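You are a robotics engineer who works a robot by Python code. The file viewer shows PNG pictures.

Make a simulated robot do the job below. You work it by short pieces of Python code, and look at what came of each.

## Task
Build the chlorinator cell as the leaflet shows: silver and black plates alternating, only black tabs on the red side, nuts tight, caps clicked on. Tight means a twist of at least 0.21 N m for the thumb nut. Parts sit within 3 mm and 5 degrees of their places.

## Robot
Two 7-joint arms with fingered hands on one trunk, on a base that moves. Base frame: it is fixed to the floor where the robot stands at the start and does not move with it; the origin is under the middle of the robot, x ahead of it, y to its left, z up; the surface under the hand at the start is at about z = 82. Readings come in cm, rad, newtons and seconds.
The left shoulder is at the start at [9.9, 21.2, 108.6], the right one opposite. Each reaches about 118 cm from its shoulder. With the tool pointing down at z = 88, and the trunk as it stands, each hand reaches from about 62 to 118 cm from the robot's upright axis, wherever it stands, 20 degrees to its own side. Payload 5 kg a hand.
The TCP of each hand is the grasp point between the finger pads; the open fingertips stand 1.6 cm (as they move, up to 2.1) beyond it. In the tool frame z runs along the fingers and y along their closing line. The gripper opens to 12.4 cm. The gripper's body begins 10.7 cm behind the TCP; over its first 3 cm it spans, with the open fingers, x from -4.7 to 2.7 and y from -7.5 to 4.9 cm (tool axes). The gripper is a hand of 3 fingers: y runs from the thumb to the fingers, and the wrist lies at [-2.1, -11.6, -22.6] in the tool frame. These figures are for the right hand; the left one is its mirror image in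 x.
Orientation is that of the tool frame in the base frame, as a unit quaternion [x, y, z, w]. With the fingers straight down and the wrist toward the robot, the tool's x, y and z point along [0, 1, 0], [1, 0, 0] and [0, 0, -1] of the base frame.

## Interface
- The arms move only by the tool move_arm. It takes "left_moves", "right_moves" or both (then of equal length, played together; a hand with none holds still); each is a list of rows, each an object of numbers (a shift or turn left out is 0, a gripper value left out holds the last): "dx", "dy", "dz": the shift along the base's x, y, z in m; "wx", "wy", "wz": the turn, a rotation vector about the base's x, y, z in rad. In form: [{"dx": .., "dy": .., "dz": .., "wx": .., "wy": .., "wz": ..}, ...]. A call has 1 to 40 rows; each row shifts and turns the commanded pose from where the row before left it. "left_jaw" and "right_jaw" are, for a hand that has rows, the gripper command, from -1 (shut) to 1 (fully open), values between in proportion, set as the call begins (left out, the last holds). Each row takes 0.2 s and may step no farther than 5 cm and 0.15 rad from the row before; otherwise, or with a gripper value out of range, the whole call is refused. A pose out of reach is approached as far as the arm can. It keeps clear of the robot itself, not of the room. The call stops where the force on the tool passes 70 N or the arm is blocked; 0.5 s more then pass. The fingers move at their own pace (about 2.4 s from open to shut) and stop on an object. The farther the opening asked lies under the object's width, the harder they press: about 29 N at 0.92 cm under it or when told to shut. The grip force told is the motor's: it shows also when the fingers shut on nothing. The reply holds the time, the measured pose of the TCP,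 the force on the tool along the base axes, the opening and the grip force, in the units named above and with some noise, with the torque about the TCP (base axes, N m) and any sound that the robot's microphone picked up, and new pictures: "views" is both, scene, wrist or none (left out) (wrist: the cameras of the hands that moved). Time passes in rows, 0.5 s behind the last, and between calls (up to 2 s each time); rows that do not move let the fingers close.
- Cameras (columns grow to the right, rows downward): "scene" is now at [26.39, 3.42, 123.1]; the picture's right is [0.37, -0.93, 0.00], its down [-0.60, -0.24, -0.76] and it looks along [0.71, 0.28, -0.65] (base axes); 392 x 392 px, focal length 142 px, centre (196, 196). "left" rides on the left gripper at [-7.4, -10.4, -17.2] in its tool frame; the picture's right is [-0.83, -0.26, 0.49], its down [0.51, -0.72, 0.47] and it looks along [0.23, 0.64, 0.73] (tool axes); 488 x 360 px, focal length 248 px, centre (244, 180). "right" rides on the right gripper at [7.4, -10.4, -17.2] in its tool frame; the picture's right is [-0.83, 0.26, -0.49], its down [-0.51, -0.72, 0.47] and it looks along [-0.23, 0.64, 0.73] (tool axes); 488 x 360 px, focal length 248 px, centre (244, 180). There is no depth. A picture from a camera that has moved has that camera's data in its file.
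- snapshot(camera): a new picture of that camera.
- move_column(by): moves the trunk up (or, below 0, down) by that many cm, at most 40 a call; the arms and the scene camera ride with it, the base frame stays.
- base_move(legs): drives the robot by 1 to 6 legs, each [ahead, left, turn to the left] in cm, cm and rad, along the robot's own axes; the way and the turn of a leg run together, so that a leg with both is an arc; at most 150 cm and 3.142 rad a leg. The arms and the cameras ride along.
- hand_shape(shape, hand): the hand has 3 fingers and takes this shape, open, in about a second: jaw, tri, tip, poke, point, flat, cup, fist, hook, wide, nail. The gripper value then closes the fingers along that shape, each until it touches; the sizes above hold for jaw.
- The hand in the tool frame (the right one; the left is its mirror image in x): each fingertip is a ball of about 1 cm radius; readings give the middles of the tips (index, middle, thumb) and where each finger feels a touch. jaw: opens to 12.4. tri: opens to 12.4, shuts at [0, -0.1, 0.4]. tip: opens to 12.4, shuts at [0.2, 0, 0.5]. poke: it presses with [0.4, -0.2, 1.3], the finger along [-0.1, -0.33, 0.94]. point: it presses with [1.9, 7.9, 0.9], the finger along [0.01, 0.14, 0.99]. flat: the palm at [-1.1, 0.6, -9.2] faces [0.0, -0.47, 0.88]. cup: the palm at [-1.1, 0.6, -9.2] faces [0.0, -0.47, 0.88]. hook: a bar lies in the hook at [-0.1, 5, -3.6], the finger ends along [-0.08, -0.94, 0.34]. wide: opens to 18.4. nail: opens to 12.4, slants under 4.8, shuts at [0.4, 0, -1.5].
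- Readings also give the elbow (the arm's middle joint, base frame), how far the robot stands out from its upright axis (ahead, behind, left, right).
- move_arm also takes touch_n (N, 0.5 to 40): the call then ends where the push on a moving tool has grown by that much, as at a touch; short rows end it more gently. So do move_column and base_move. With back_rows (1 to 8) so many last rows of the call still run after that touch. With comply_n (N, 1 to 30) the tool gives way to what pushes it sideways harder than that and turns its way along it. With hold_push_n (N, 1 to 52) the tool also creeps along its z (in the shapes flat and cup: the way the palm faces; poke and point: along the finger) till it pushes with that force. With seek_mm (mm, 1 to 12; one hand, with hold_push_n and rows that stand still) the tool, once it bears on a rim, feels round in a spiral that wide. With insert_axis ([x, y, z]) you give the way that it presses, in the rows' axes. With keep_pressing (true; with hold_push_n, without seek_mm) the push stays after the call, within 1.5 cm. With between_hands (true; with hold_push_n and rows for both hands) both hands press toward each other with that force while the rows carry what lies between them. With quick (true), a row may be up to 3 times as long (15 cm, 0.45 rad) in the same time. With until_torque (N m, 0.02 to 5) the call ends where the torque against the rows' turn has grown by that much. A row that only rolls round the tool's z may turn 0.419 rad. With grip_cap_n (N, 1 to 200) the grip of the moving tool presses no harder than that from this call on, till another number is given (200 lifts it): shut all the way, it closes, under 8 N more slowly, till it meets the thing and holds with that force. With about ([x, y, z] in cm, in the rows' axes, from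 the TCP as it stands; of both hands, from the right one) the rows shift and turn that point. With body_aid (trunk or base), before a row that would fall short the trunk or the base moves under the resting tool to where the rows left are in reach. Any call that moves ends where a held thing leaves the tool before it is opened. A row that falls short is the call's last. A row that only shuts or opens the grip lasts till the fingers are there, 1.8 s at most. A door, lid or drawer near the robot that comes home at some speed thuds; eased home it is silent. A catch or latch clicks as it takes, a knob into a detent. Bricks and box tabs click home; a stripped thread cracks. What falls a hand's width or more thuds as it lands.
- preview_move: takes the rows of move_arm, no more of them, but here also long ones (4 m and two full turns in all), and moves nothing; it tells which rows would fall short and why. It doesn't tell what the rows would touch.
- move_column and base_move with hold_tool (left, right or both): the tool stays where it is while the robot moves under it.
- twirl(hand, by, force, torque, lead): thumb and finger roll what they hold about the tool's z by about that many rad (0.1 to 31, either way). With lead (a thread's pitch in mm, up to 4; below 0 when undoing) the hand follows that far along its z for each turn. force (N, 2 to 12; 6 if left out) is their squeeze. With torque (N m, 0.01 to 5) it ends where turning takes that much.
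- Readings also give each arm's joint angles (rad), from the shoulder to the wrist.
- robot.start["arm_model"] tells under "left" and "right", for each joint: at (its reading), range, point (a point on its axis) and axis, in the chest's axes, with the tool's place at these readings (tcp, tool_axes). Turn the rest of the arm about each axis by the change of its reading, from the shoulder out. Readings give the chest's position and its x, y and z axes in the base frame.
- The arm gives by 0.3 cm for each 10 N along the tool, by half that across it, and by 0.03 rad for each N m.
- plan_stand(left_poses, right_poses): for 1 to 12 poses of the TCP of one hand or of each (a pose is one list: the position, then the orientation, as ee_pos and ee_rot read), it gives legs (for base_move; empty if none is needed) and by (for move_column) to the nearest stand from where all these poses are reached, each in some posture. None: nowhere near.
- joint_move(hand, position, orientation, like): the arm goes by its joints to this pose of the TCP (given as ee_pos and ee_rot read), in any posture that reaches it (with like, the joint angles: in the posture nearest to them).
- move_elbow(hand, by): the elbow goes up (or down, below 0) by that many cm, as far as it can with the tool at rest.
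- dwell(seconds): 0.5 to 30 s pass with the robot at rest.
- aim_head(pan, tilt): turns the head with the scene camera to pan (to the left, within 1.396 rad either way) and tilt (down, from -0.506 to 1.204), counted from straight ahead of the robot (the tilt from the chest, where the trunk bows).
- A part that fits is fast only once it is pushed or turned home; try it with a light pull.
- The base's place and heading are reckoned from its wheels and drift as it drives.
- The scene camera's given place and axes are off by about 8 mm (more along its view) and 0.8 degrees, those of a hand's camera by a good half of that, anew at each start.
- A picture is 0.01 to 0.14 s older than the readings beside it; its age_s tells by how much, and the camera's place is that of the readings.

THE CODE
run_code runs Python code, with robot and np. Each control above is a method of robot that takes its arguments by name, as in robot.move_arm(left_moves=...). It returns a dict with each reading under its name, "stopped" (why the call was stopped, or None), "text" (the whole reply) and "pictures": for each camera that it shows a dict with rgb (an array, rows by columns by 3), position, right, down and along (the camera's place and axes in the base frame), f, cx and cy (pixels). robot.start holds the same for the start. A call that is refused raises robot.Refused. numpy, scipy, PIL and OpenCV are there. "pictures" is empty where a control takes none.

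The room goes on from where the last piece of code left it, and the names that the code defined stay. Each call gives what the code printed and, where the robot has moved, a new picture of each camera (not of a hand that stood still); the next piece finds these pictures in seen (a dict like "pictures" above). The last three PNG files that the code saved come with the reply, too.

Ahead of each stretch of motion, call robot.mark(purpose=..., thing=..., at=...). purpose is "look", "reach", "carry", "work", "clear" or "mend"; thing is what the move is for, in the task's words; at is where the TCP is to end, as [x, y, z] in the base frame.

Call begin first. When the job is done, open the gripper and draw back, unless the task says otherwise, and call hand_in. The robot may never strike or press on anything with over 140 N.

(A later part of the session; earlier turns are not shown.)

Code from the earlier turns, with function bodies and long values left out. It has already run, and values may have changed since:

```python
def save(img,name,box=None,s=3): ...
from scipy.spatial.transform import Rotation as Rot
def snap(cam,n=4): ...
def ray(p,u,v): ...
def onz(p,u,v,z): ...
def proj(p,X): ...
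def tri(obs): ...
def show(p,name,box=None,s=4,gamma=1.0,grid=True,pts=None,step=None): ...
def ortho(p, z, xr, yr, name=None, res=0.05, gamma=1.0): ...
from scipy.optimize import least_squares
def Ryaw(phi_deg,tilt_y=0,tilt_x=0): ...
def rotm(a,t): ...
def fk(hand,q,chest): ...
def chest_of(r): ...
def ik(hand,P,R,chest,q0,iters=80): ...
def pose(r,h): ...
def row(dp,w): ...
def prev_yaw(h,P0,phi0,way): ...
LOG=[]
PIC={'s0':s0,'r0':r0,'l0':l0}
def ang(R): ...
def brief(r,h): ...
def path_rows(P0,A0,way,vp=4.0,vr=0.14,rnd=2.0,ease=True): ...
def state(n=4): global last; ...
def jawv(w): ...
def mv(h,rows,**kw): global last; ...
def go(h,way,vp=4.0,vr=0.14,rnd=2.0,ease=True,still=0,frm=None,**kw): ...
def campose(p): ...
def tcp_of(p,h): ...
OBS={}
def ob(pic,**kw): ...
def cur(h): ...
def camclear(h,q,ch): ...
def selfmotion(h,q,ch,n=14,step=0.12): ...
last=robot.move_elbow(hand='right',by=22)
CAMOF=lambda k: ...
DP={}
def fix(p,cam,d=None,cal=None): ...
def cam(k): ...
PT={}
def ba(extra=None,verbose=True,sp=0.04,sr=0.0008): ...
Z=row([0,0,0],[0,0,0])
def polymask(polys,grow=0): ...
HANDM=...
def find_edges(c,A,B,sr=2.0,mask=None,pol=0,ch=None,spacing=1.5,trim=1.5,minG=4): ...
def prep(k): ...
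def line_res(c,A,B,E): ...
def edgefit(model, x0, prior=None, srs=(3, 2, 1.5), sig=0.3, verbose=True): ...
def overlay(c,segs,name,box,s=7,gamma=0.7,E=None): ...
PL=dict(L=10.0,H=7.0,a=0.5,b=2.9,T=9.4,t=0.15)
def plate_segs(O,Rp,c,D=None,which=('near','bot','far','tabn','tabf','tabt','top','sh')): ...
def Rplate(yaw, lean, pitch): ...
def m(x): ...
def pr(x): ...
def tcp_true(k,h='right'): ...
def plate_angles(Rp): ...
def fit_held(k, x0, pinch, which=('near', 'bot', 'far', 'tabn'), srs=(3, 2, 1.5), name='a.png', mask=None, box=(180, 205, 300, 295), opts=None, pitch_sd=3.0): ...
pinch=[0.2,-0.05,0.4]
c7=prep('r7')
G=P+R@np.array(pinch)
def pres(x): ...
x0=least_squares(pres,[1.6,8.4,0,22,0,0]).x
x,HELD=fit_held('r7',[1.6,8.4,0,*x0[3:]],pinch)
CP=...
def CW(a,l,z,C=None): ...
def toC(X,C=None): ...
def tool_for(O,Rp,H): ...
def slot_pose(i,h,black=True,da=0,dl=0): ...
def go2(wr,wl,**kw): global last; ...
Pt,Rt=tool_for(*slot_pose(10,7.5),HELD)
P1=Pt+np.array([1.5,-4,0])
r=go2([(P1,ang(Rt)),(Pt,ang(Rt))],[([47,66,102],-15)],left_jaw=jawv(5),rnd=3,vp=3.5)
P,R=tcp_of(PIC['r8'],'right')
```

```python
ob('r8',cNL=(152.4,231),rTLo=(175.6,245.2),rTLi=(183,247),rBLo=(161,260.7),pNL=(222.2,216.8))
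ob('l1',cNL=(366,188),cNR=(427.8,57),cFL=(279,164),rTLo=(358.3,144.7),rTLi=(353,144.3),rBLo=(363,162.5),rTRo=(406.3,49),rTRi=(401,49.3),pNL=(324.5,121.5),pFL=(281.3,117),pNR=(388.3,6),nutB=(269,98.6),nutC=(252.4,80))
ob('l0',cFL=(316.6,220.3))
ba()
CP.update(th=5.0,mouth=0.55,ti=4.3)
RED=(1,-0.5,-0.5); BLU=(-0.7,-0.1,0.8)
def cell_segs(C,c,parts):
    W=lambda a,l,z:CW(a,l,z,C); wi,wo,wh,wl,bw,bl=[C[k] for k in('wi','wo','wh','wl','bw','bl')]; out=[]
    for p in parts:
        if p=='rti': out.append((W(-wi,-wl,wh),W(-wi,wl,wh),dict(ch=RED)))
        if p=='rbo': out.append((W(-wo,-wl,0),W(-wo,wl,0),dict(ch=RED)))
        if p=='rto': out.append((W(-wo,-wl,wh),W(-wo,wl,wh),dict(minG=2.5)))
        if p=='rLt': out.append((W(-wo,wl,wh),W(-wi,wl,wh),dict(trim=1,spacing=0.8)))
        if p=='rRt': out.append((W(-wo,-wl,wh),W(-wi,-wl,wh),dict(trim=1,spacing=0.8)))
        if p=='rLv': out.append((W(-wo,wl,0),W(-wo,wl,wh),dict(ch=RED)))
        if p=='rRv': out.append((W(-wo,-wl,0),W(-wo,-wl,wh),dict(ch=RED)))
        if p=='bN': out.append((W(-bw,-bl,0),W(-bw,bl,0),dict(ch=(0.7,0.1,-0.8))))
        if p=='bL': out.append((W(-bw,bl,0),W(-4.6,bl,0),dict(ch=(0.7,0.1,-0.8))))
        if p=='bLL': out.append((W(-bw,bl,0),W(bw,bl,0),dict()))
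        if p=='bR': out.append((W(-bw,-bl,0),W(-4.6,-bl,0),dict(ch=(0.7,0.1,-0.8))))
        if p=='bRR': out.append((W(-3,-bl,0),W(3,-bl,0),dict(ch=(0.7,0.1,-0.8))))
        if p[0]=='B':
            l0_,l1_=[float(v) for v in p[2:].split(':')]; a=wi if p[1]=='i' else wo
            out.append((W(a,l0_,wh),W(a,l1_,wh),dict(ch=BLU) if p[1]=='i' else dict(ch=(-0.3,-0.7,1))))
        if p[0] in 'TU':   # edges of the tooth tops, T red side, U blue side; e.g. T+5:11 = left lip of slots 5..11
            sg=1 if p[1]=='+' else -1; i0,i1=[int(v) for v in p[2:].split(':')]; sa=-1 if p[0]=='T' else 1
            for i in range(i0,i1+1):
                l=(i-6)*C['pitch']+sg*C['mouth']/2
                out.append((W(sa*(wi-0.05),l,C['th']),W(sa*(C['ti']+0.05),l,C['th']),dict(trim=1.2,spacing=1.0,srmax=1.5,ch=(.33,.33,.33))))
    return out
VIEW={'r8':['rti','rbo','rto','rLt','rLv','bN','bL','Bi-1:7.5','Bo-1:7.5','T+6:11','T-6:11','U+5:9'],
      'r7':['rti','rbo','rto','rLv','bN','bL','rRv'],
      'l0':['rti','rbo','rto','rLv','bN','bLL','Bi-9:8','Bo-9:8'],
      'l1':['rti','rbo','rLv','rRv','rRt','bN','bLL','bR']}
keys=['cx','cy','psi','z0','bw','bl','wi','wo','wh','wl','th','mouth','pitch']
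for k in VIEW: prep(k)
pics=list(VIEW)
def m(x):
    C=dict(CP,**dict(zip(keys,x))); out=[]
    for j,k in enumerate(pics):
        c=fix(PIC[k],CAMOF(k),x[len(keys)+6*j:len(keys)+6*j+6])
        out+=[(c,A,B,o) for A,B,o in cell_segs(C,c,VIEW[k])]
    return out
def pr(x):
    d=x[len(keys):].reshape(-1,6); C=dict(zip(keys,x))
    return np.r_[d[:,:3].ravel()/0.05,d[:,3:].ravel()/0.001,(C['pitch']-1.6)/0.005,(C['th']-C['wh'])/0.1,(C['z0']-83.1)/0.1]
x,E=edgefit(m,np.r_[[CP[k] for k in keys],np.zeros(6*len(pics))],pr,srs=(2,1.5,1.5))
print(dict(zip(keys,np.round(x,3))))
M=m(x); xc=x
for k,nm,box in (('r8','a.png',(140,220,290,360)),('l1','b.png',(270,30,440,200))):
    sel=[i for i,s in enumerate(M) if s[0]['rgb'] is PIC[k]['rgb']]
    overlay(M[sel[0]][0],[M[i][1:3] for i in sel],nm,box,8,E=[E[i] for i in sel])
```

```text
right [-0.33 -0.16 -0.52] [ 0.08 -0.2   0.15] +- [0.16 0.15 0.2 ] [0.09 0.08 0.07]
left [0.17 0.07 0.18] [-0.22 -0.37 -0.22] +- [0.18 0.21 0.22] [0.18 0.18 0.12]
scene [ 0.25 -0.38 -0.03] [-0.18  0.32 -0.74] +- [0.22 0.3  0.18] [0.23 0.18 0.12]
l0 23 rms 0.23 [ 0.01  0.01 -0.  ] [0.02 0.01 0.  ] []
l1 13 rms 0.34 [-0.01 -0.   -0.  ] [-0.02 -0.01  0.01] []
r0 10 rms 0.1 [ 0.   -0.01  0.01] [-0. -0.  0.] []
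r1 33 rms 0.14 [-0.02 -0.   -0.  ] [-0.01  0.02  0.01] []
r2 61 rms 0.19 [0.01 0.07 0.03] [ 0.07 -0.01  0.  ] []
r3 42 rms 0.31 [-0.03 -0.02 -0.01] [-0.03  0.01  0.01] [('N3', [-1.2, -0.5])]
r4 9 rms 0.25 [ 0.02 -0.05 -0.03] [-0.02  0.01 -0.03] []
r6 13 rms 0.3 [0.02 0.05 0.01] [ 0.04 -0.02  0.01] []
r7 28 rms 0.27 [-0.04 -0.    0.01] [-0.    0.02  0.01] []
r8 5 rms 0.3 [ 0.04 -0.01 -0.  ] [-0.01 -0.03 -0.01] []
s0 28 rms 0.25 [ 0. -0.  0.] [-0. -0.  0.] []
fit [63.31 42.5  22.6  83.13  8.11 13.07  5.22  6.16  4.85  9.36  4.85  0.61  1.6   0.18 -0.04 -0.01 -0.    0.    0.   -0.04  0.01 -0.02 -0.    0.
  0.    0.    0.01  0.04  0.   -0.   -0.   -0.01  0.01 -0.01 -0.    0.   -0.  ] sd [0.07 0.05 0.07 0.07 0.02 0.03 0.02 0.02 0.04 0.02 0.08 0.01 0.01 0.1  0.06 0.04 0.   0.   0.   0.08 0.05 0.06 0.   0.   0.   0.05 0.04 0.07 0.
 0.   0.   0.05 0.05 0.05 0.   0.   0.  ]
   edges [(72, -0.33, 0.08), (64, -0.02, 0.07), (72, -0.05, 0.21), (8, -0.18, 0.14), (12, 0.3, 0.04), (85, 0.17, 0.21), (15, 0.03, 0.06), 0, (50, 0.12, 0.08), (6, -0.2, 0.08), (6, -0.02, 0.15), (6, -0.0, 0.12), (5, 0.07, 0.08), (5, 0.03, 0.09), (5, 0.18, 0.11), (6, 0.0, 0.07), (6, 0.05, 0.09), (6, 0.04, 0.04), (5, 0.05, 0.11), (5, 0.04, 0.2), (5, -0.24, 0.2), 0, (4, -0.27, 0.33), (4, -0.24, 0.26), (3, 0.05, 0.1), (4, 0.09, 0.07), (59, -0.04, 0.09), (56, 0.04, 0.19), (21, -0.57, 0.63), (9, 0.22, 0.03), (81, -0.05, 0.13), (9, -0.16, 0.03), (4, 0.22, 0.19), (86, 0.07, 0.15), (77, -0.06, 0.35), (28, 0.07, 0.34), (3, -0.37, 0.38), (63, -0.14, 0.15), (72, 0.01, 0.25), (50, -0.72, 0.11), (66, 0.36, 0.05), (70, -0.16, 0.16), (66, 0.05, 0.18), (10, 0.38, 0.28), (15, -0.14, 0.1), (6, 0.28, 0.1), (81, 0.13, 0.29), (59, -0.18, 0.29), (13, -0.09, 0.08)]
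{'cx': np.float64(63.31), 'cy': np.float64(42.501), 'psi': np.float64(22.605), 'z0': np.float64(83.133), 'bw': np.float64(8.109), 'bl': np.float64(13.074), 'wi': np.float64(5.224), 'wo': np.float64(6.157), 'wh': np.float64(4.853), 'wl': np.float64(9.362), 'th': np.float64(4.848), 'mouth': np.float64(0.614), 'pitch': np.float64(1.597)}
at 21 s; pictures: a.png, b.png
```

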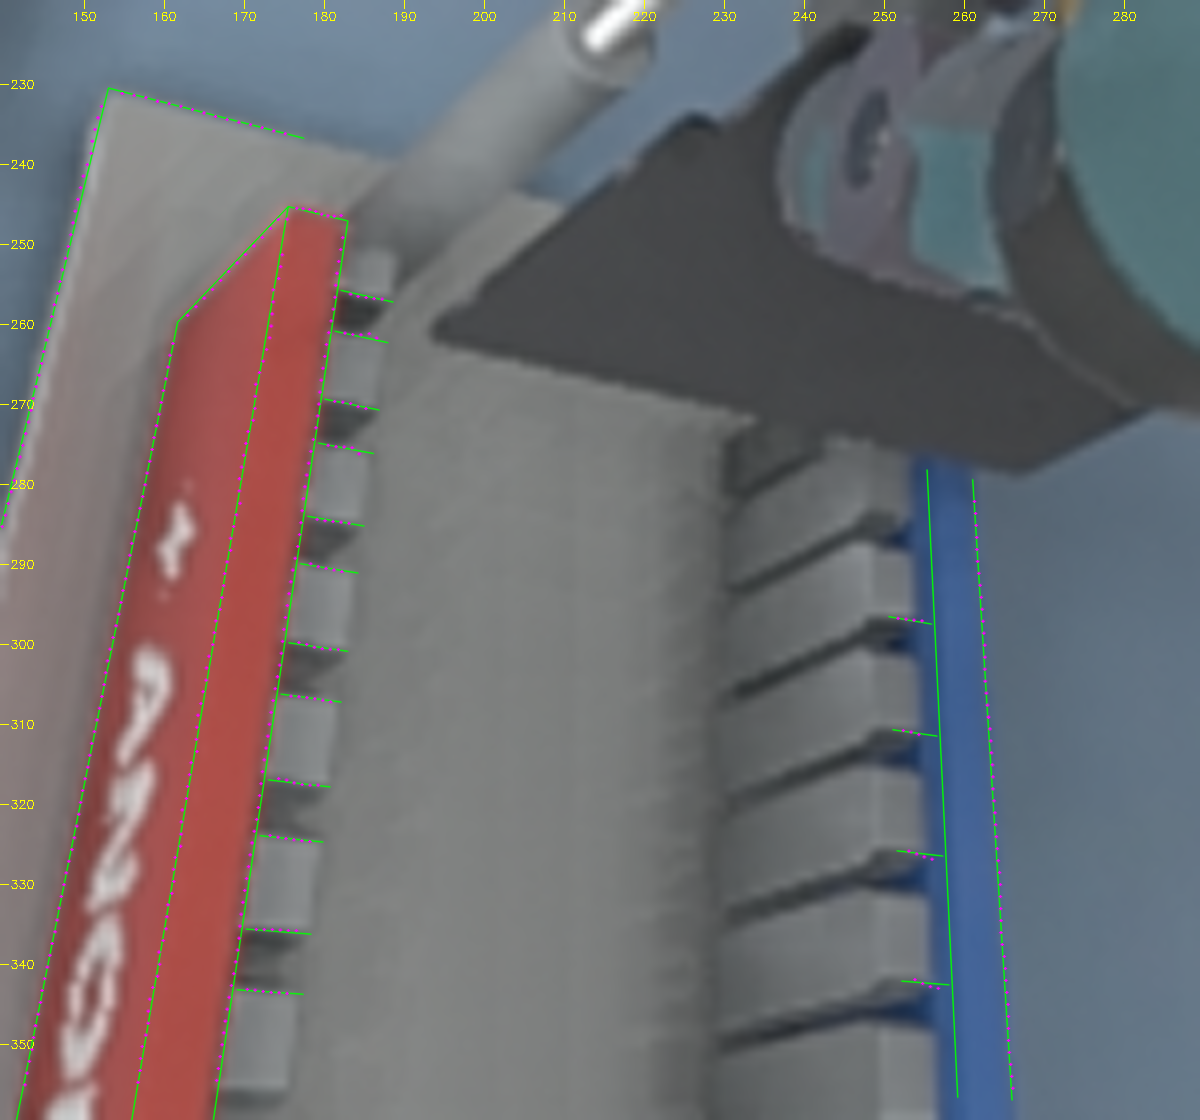

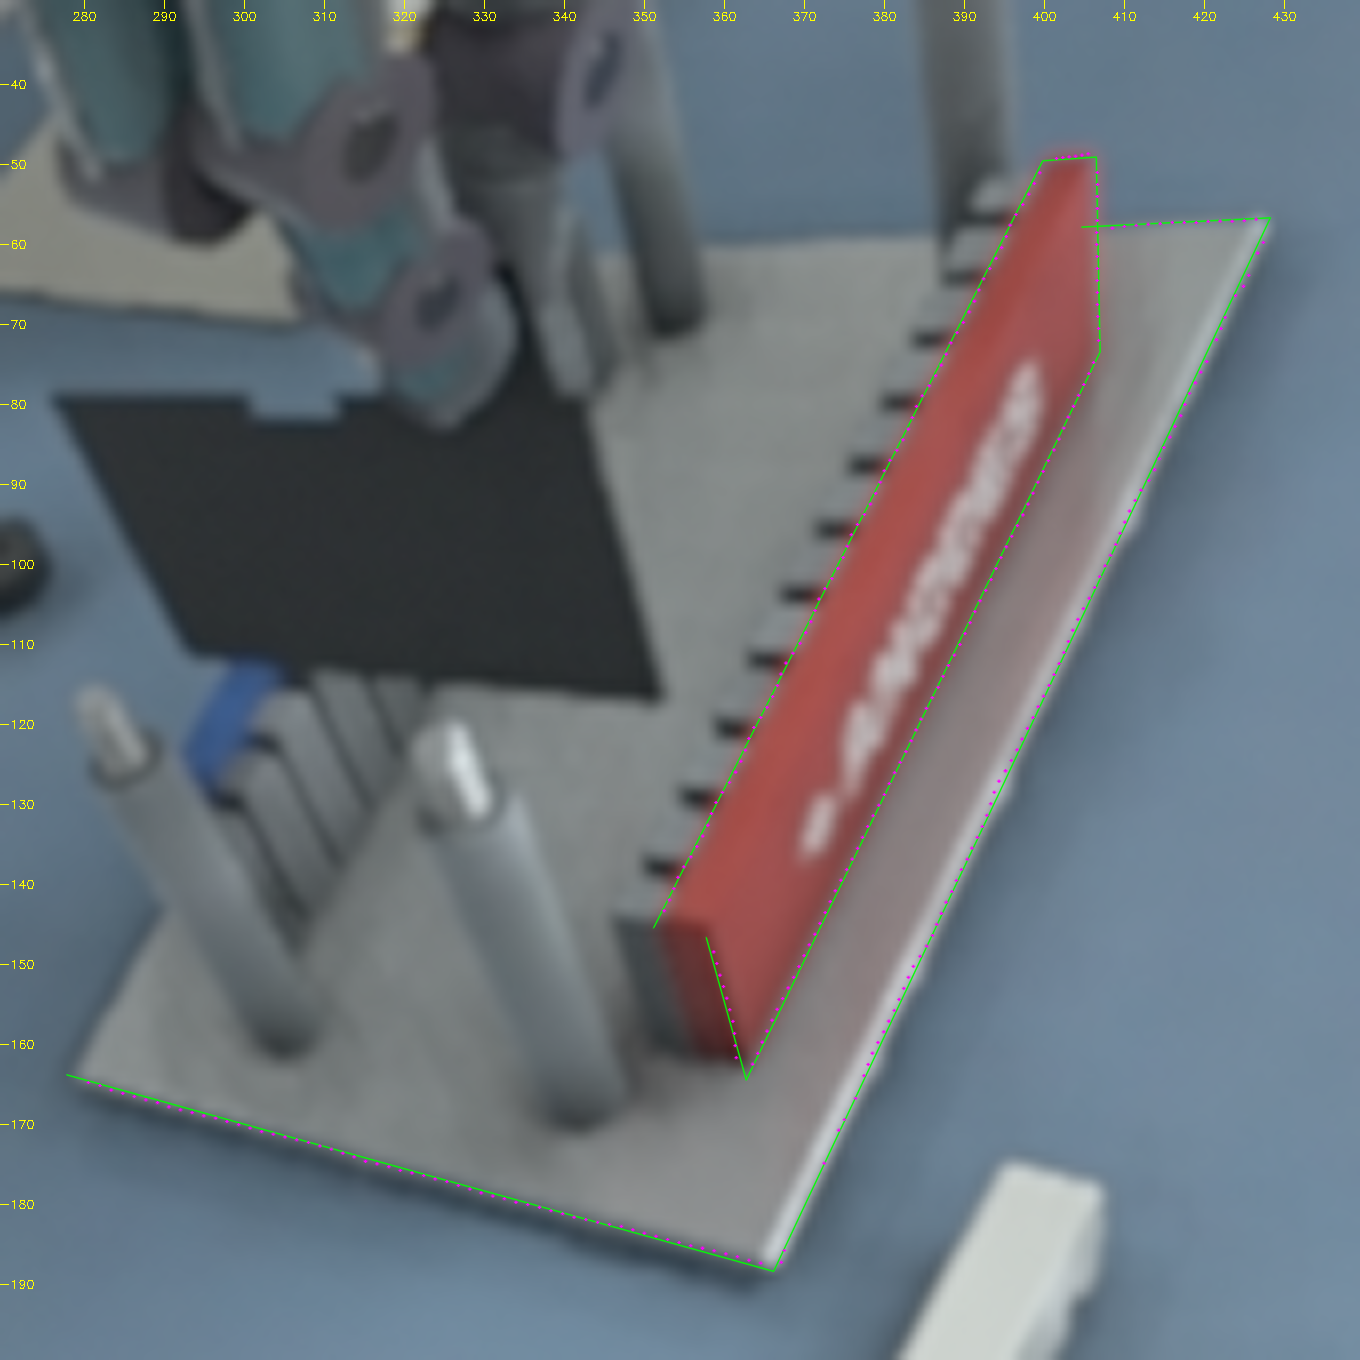

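```python
def gray(k,lo=30,hi=170):
    Y=np.asarray(PIC[k]['rgb'],float)@[0.299,0.587,0.114]; Y=np.clip((Y-lo)/(hi-lo),0,1)*255; return np.repeat(Y[...,None],3,2)
show(gray('r8',20,130),'a.png',(150,235,275,345),12)
show(gray('l1',20,150),'b.png',(335,35,420,170),11)
show(gray('l0',20,150),'c.png',(375,100,488,265),9)
```

```text
at 21 s; pictures: a.png, b.png, c.png
```

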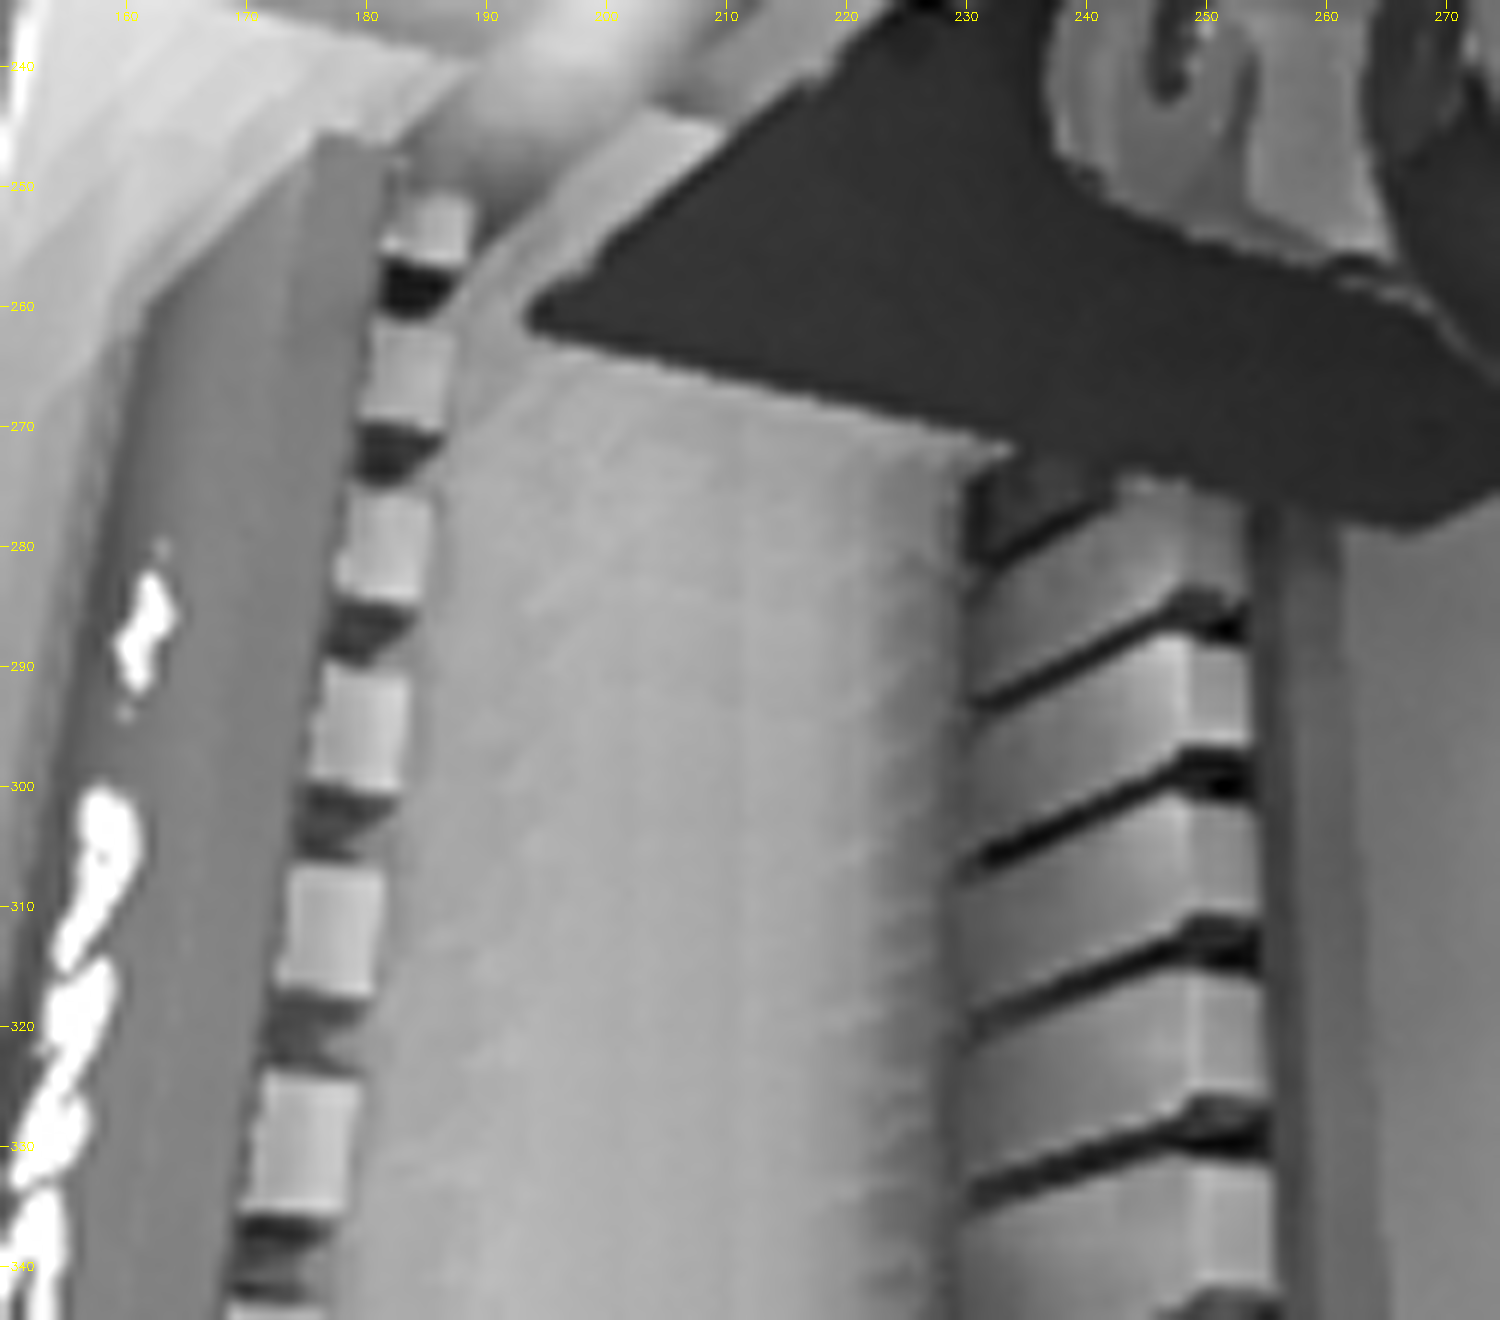

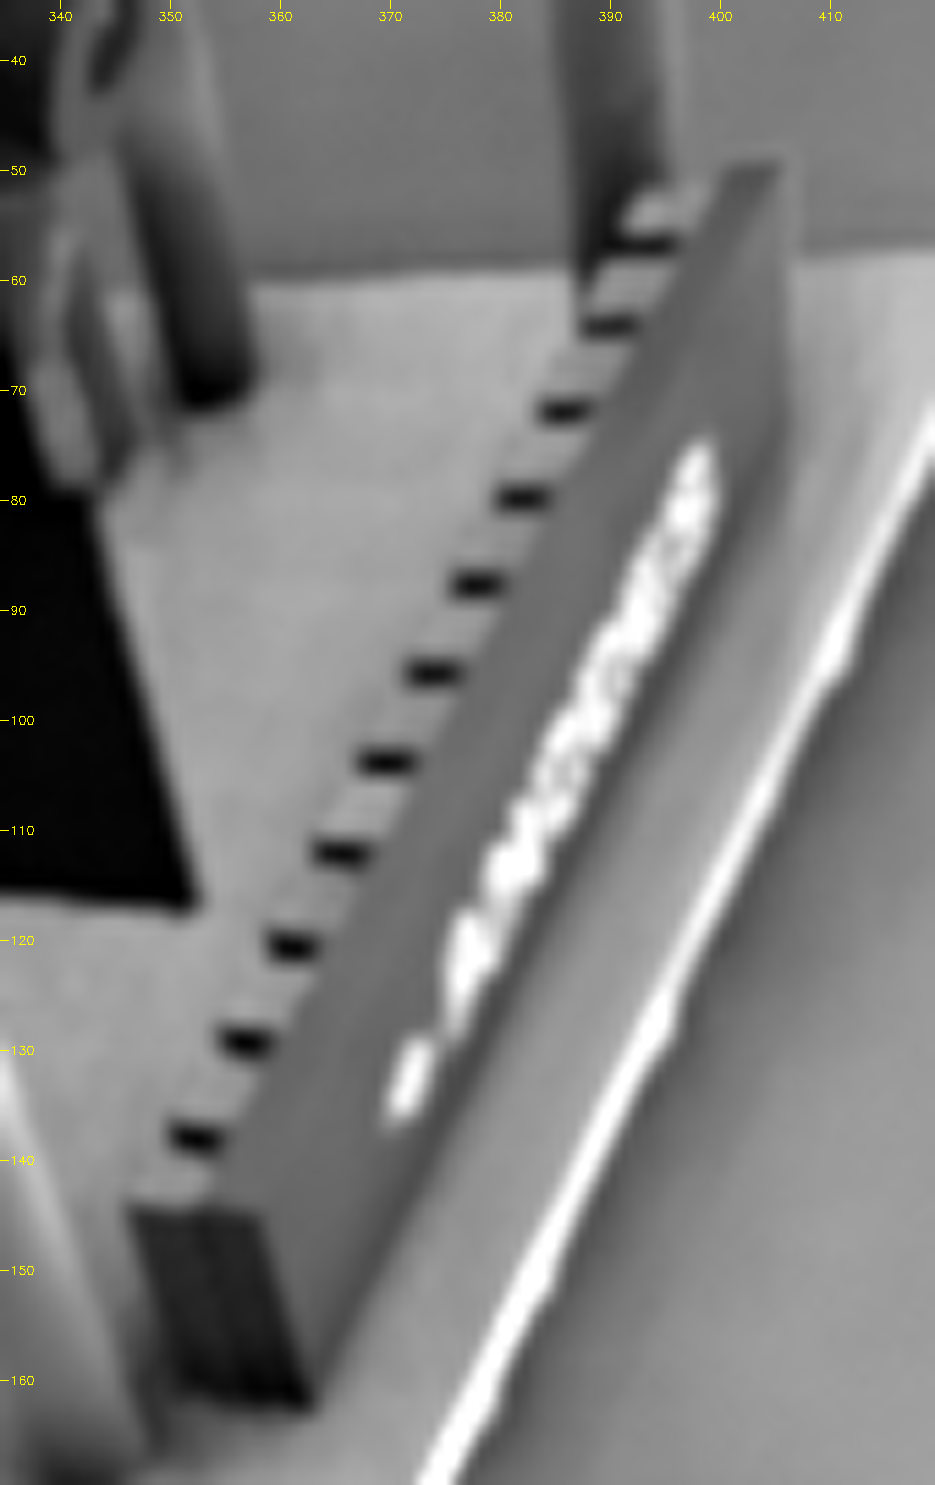

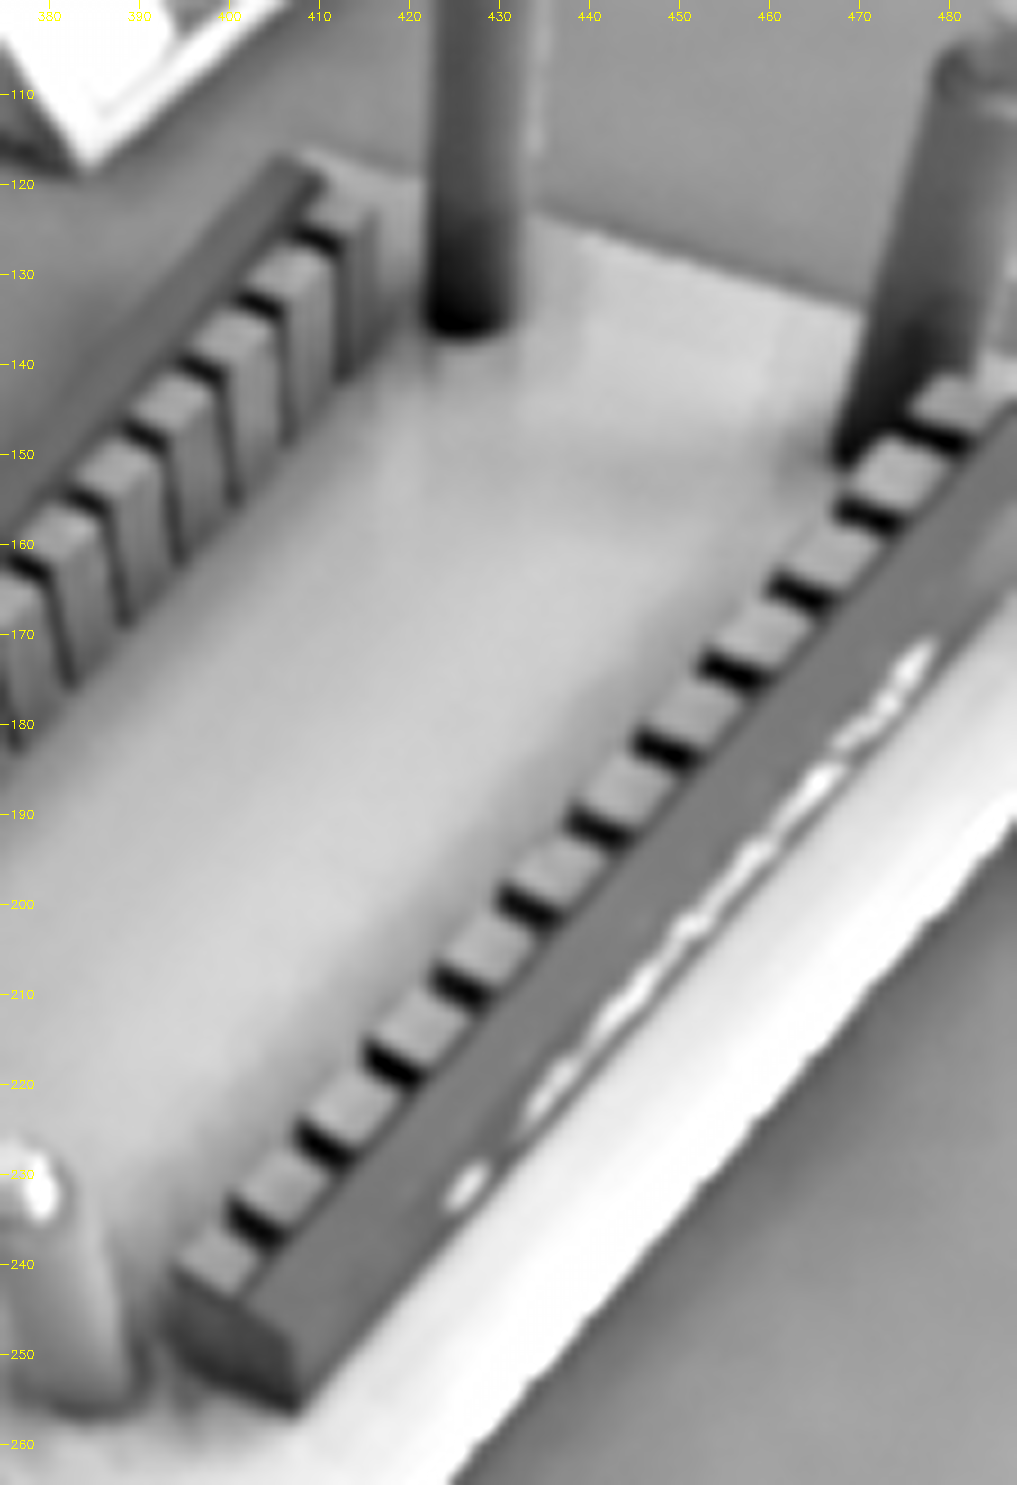

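```python
LUM=(0.299,0.587,0.114)
def cell_segs(C,c,parts):
    W=lambda a,l,z:CW(a,l,z,C); wi,wo,wh,wl,bw,bl,th,ti=[C[k] for k in('wi','wo','wh','wl','bw','bl','th','ti')]; out=[]
    L=dict(ch=LUM,minG=3); Ls=dict(ch=LUM,trim=1.2,spacing=0.9,minG=3,srmax=1.5)
    for p in parts:
        rng=p.split('/')[1] if '/' in p else None; p=p.split('/')[0]
        i0,i1=[int(v) for v in rng.split(':')] if rng else (1,11)
        if p=='rti':
            for i in range(i0,i1): l=(i-5.5)*C['pitch']; out.append((W(-wi,l-0.45,wh),W(-wi,l+0.45,wh),Ls))
        if p=='bti':
            for i in range(i0,i1): l=(i-5.5)*C['pitch']; out.append((W(wi,l-0.45,th),W(wi,l+0.45,th),Ls))
        if p=='rbo': out.append((W(-wo,-wl,0),W(-wo,wl,0),dict(ch=RED)))
        if p=='rto': out.append((W(-wo,-wl,wh),W(-wo,wl,wh),dict(ch=LUM,minG=2)))
        if p=='bto': out.append((W(wo,(i0-6)*1.6,wh),W(wo,(i1-6)*1.6,wh),L))
        if p=='rLt': out.append((W(-wo,wl,wh),W(-wi,wl,wh),dict(Ls,srmax=2.5)))
        if p=='rRt': out.append((W(-wo,-wl,wh),W(-wi,-wl,wh),dict(Ls,srmax=2.5)))
        if p=='rLb': out.append((W(-wo,wl,0),W(-wi+0.5,wl,0),dict(Ls,srmax=2.5)))
        if p=='rLv': out.append((W(-wo,wl,0),W(-wo,wl,wh),L))
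        if p=='rRv': out.append((W(-wo,-wl,0),W(-wo,-wl,wh),L))
        if p=='bL': out.append((W(-bw,bl,0),W(-4.6,bl,0),L))
        if p=='bLL': out.append((W(-bw,bl,0),W(bw,bl,0),L))
        if p=='bF': out.append((W(bw,bl,0),W(bw,10,0),L))
        if p=='bR': out.append((W(-bw,-bl,0),W(-6.5,-bl,0),L))
        if p=='bRR': out.append((W(-2,-bl,0),W(2,-bl,0),L))
        if p[0] in 'TU':
            sg=1 if p[1]=='+' else -1; sa=-1 if p[0]=='T' else 1
            for i in range(i0,i1+1):
                l=(i-6)*C['pitch']+sg*C['mouth']/2
                out.append((W(sa*(wi-0.1),l,th),W(sa*(ti+0.05),l,th),dict(Ls,trim=1.0)))
    return out
VIEW={'r8':['rti/6:11','rbo','rto','rLt','rLv','bL','bti/5:10','bto/5:10','T+/6:11','T-/6:11','U+/6:9','U-/6:9'],
      'r7':['rti','rbo','rto','rLv','bL','rLt','T+','T-'],
      'l0':['rti/2:11','rbo','rLv','rLt','rLb','bLL','bF','bRR','bti/1:10','bto/1:10','T+/2:11','T-/2:11','U+/1:10','U-/1:10'],
      'l1':['rti','rbo','rLv','rRv','rRt','rLt','rLb','bLL','bR','bRR','bF','T+','T-']}
CP.update(dict(zip(keys,xc[:len(keys)]))); CP.update(wh=5.1,th=4.7,wl=9.25,wi=5.15,mouth=0.58)
x0=np.r_[[CP[k] for k in keys],xc[len(keys):]*0.5]
def pr(x):
    d=x[len(keys):].reshape(-1,6); C=dict(zip(keys,x))
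    return np.r_[d[:,:3].ravel()/0.06,d[:,3:].ravel()/0.001,(C['pitch']-1.6)/0.005,(C['z0']-83.1)/0.1]
x,E=edgefit(m,x0,pr,srs=(2,1.5,1.5),verbose=False)
print({k:round(float(v),3) for k,v in zip(keys,x)}); print(x[len(keys):].reshape(-1,6)*[1,1,1,57,57,57])
M=m(x); xc=x
for k,nm,box in (('r8','a.png',(140,220,290,360)),('l1','b.png',(270,30,440,200)),('l0','c.png',(310,100,488,290))):
    sel=[i for i,s in enumerate(M) if s[0]['rgb'] is PIC[k]['rgb']]
    print(k,np.round([np.median(line_res(*M[i][:3],E[i])) if len(E[i]) else np.nan for i in sel],1))
    overlay(M[sel[0]][0],[M[i][1:3] for i in sel],nm,box,8,E=[E[i] for i in sel])
```

```text
{'cx': 63.052, 'cy': 42.484, 'psi': 22.589, 'z0': 83.214, 'bw': 8.031, 'bl': 12.986, 'wi': 5.097, 'wo': 6.019, 'wh': 5.124, 'wl': 9.16, 'th': 4.7, 'mouth': 0.517, 'pitch': 1.597}
[[ 0.25  0.02  0.01 -0.04  0.54  0.02]
 [ 0.01 -0.04  0.07 -0.03  0.15  0.07]
 [-0.05  0.01 -0.13 -0.04 -0.06 -0.1 ]
 [-0.02  0.   -0.04  0.01 -0.01 -0.25]]
r8 [-0.2 -0.3 -0.2 -0.1  0.   0.3  0.2 -0.2  0.2  0.  -0.  -0.2 -0.3  0.  -0.1  0.6 -0.5 -0.7 -0.6 -0.4 -0.5 -0.3  0.7  0.6  0.6  0.5  0.4  0.3  0.5
  0.3  0.2  0.1 -0.3 -0.2 -0.1 -0.1]
l1 [ 0.1  0.2  0.6  0.6  0.3  0.4 -0.4 -1.2 -0.3 -0.4 -0.   0.   0.1 -0.7 -0.3  0.1 -0.2 -0.   0.   0.1  0.1  0.2  0.1  0.1  0.1  0.1  0.3  0.4  0.2
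  0.2  0.4 -0.   0.1 -0.  -0.1 -0.1 -0.1 -0.1 -0.1 -0.1 -0.1 -0.1]
l0 [-0.1 -0.   0.   0.1  0.1  0.  -0.   0.   0.1 -0.3  0.2  0.1 -0.6 -0.1 -0.1 -0.1 -0.  -0.  -0.1 -0.2 -0.1 -0.1 -0.1 -0.1 -0.   0.8  0.2  0.3  0.3
  0.3  0.2  0.1  0.1  0.4  0.2  0.2 -0.1 -0.1 -0.1 -0.2 -0.1 -0.2 -0.1 -0.2 -0.2 -0.1 -0.1 -0.2 -0.2 -0.2 -0.2 -0.2 -0.1 -0.2 -0.2 -0.2  0.2  0.3
  0.2  0.2  0.2  0.2  0.2  0.3  0.2  0.1]
at 21 s; pictures: a.png, b.png, c.png
```

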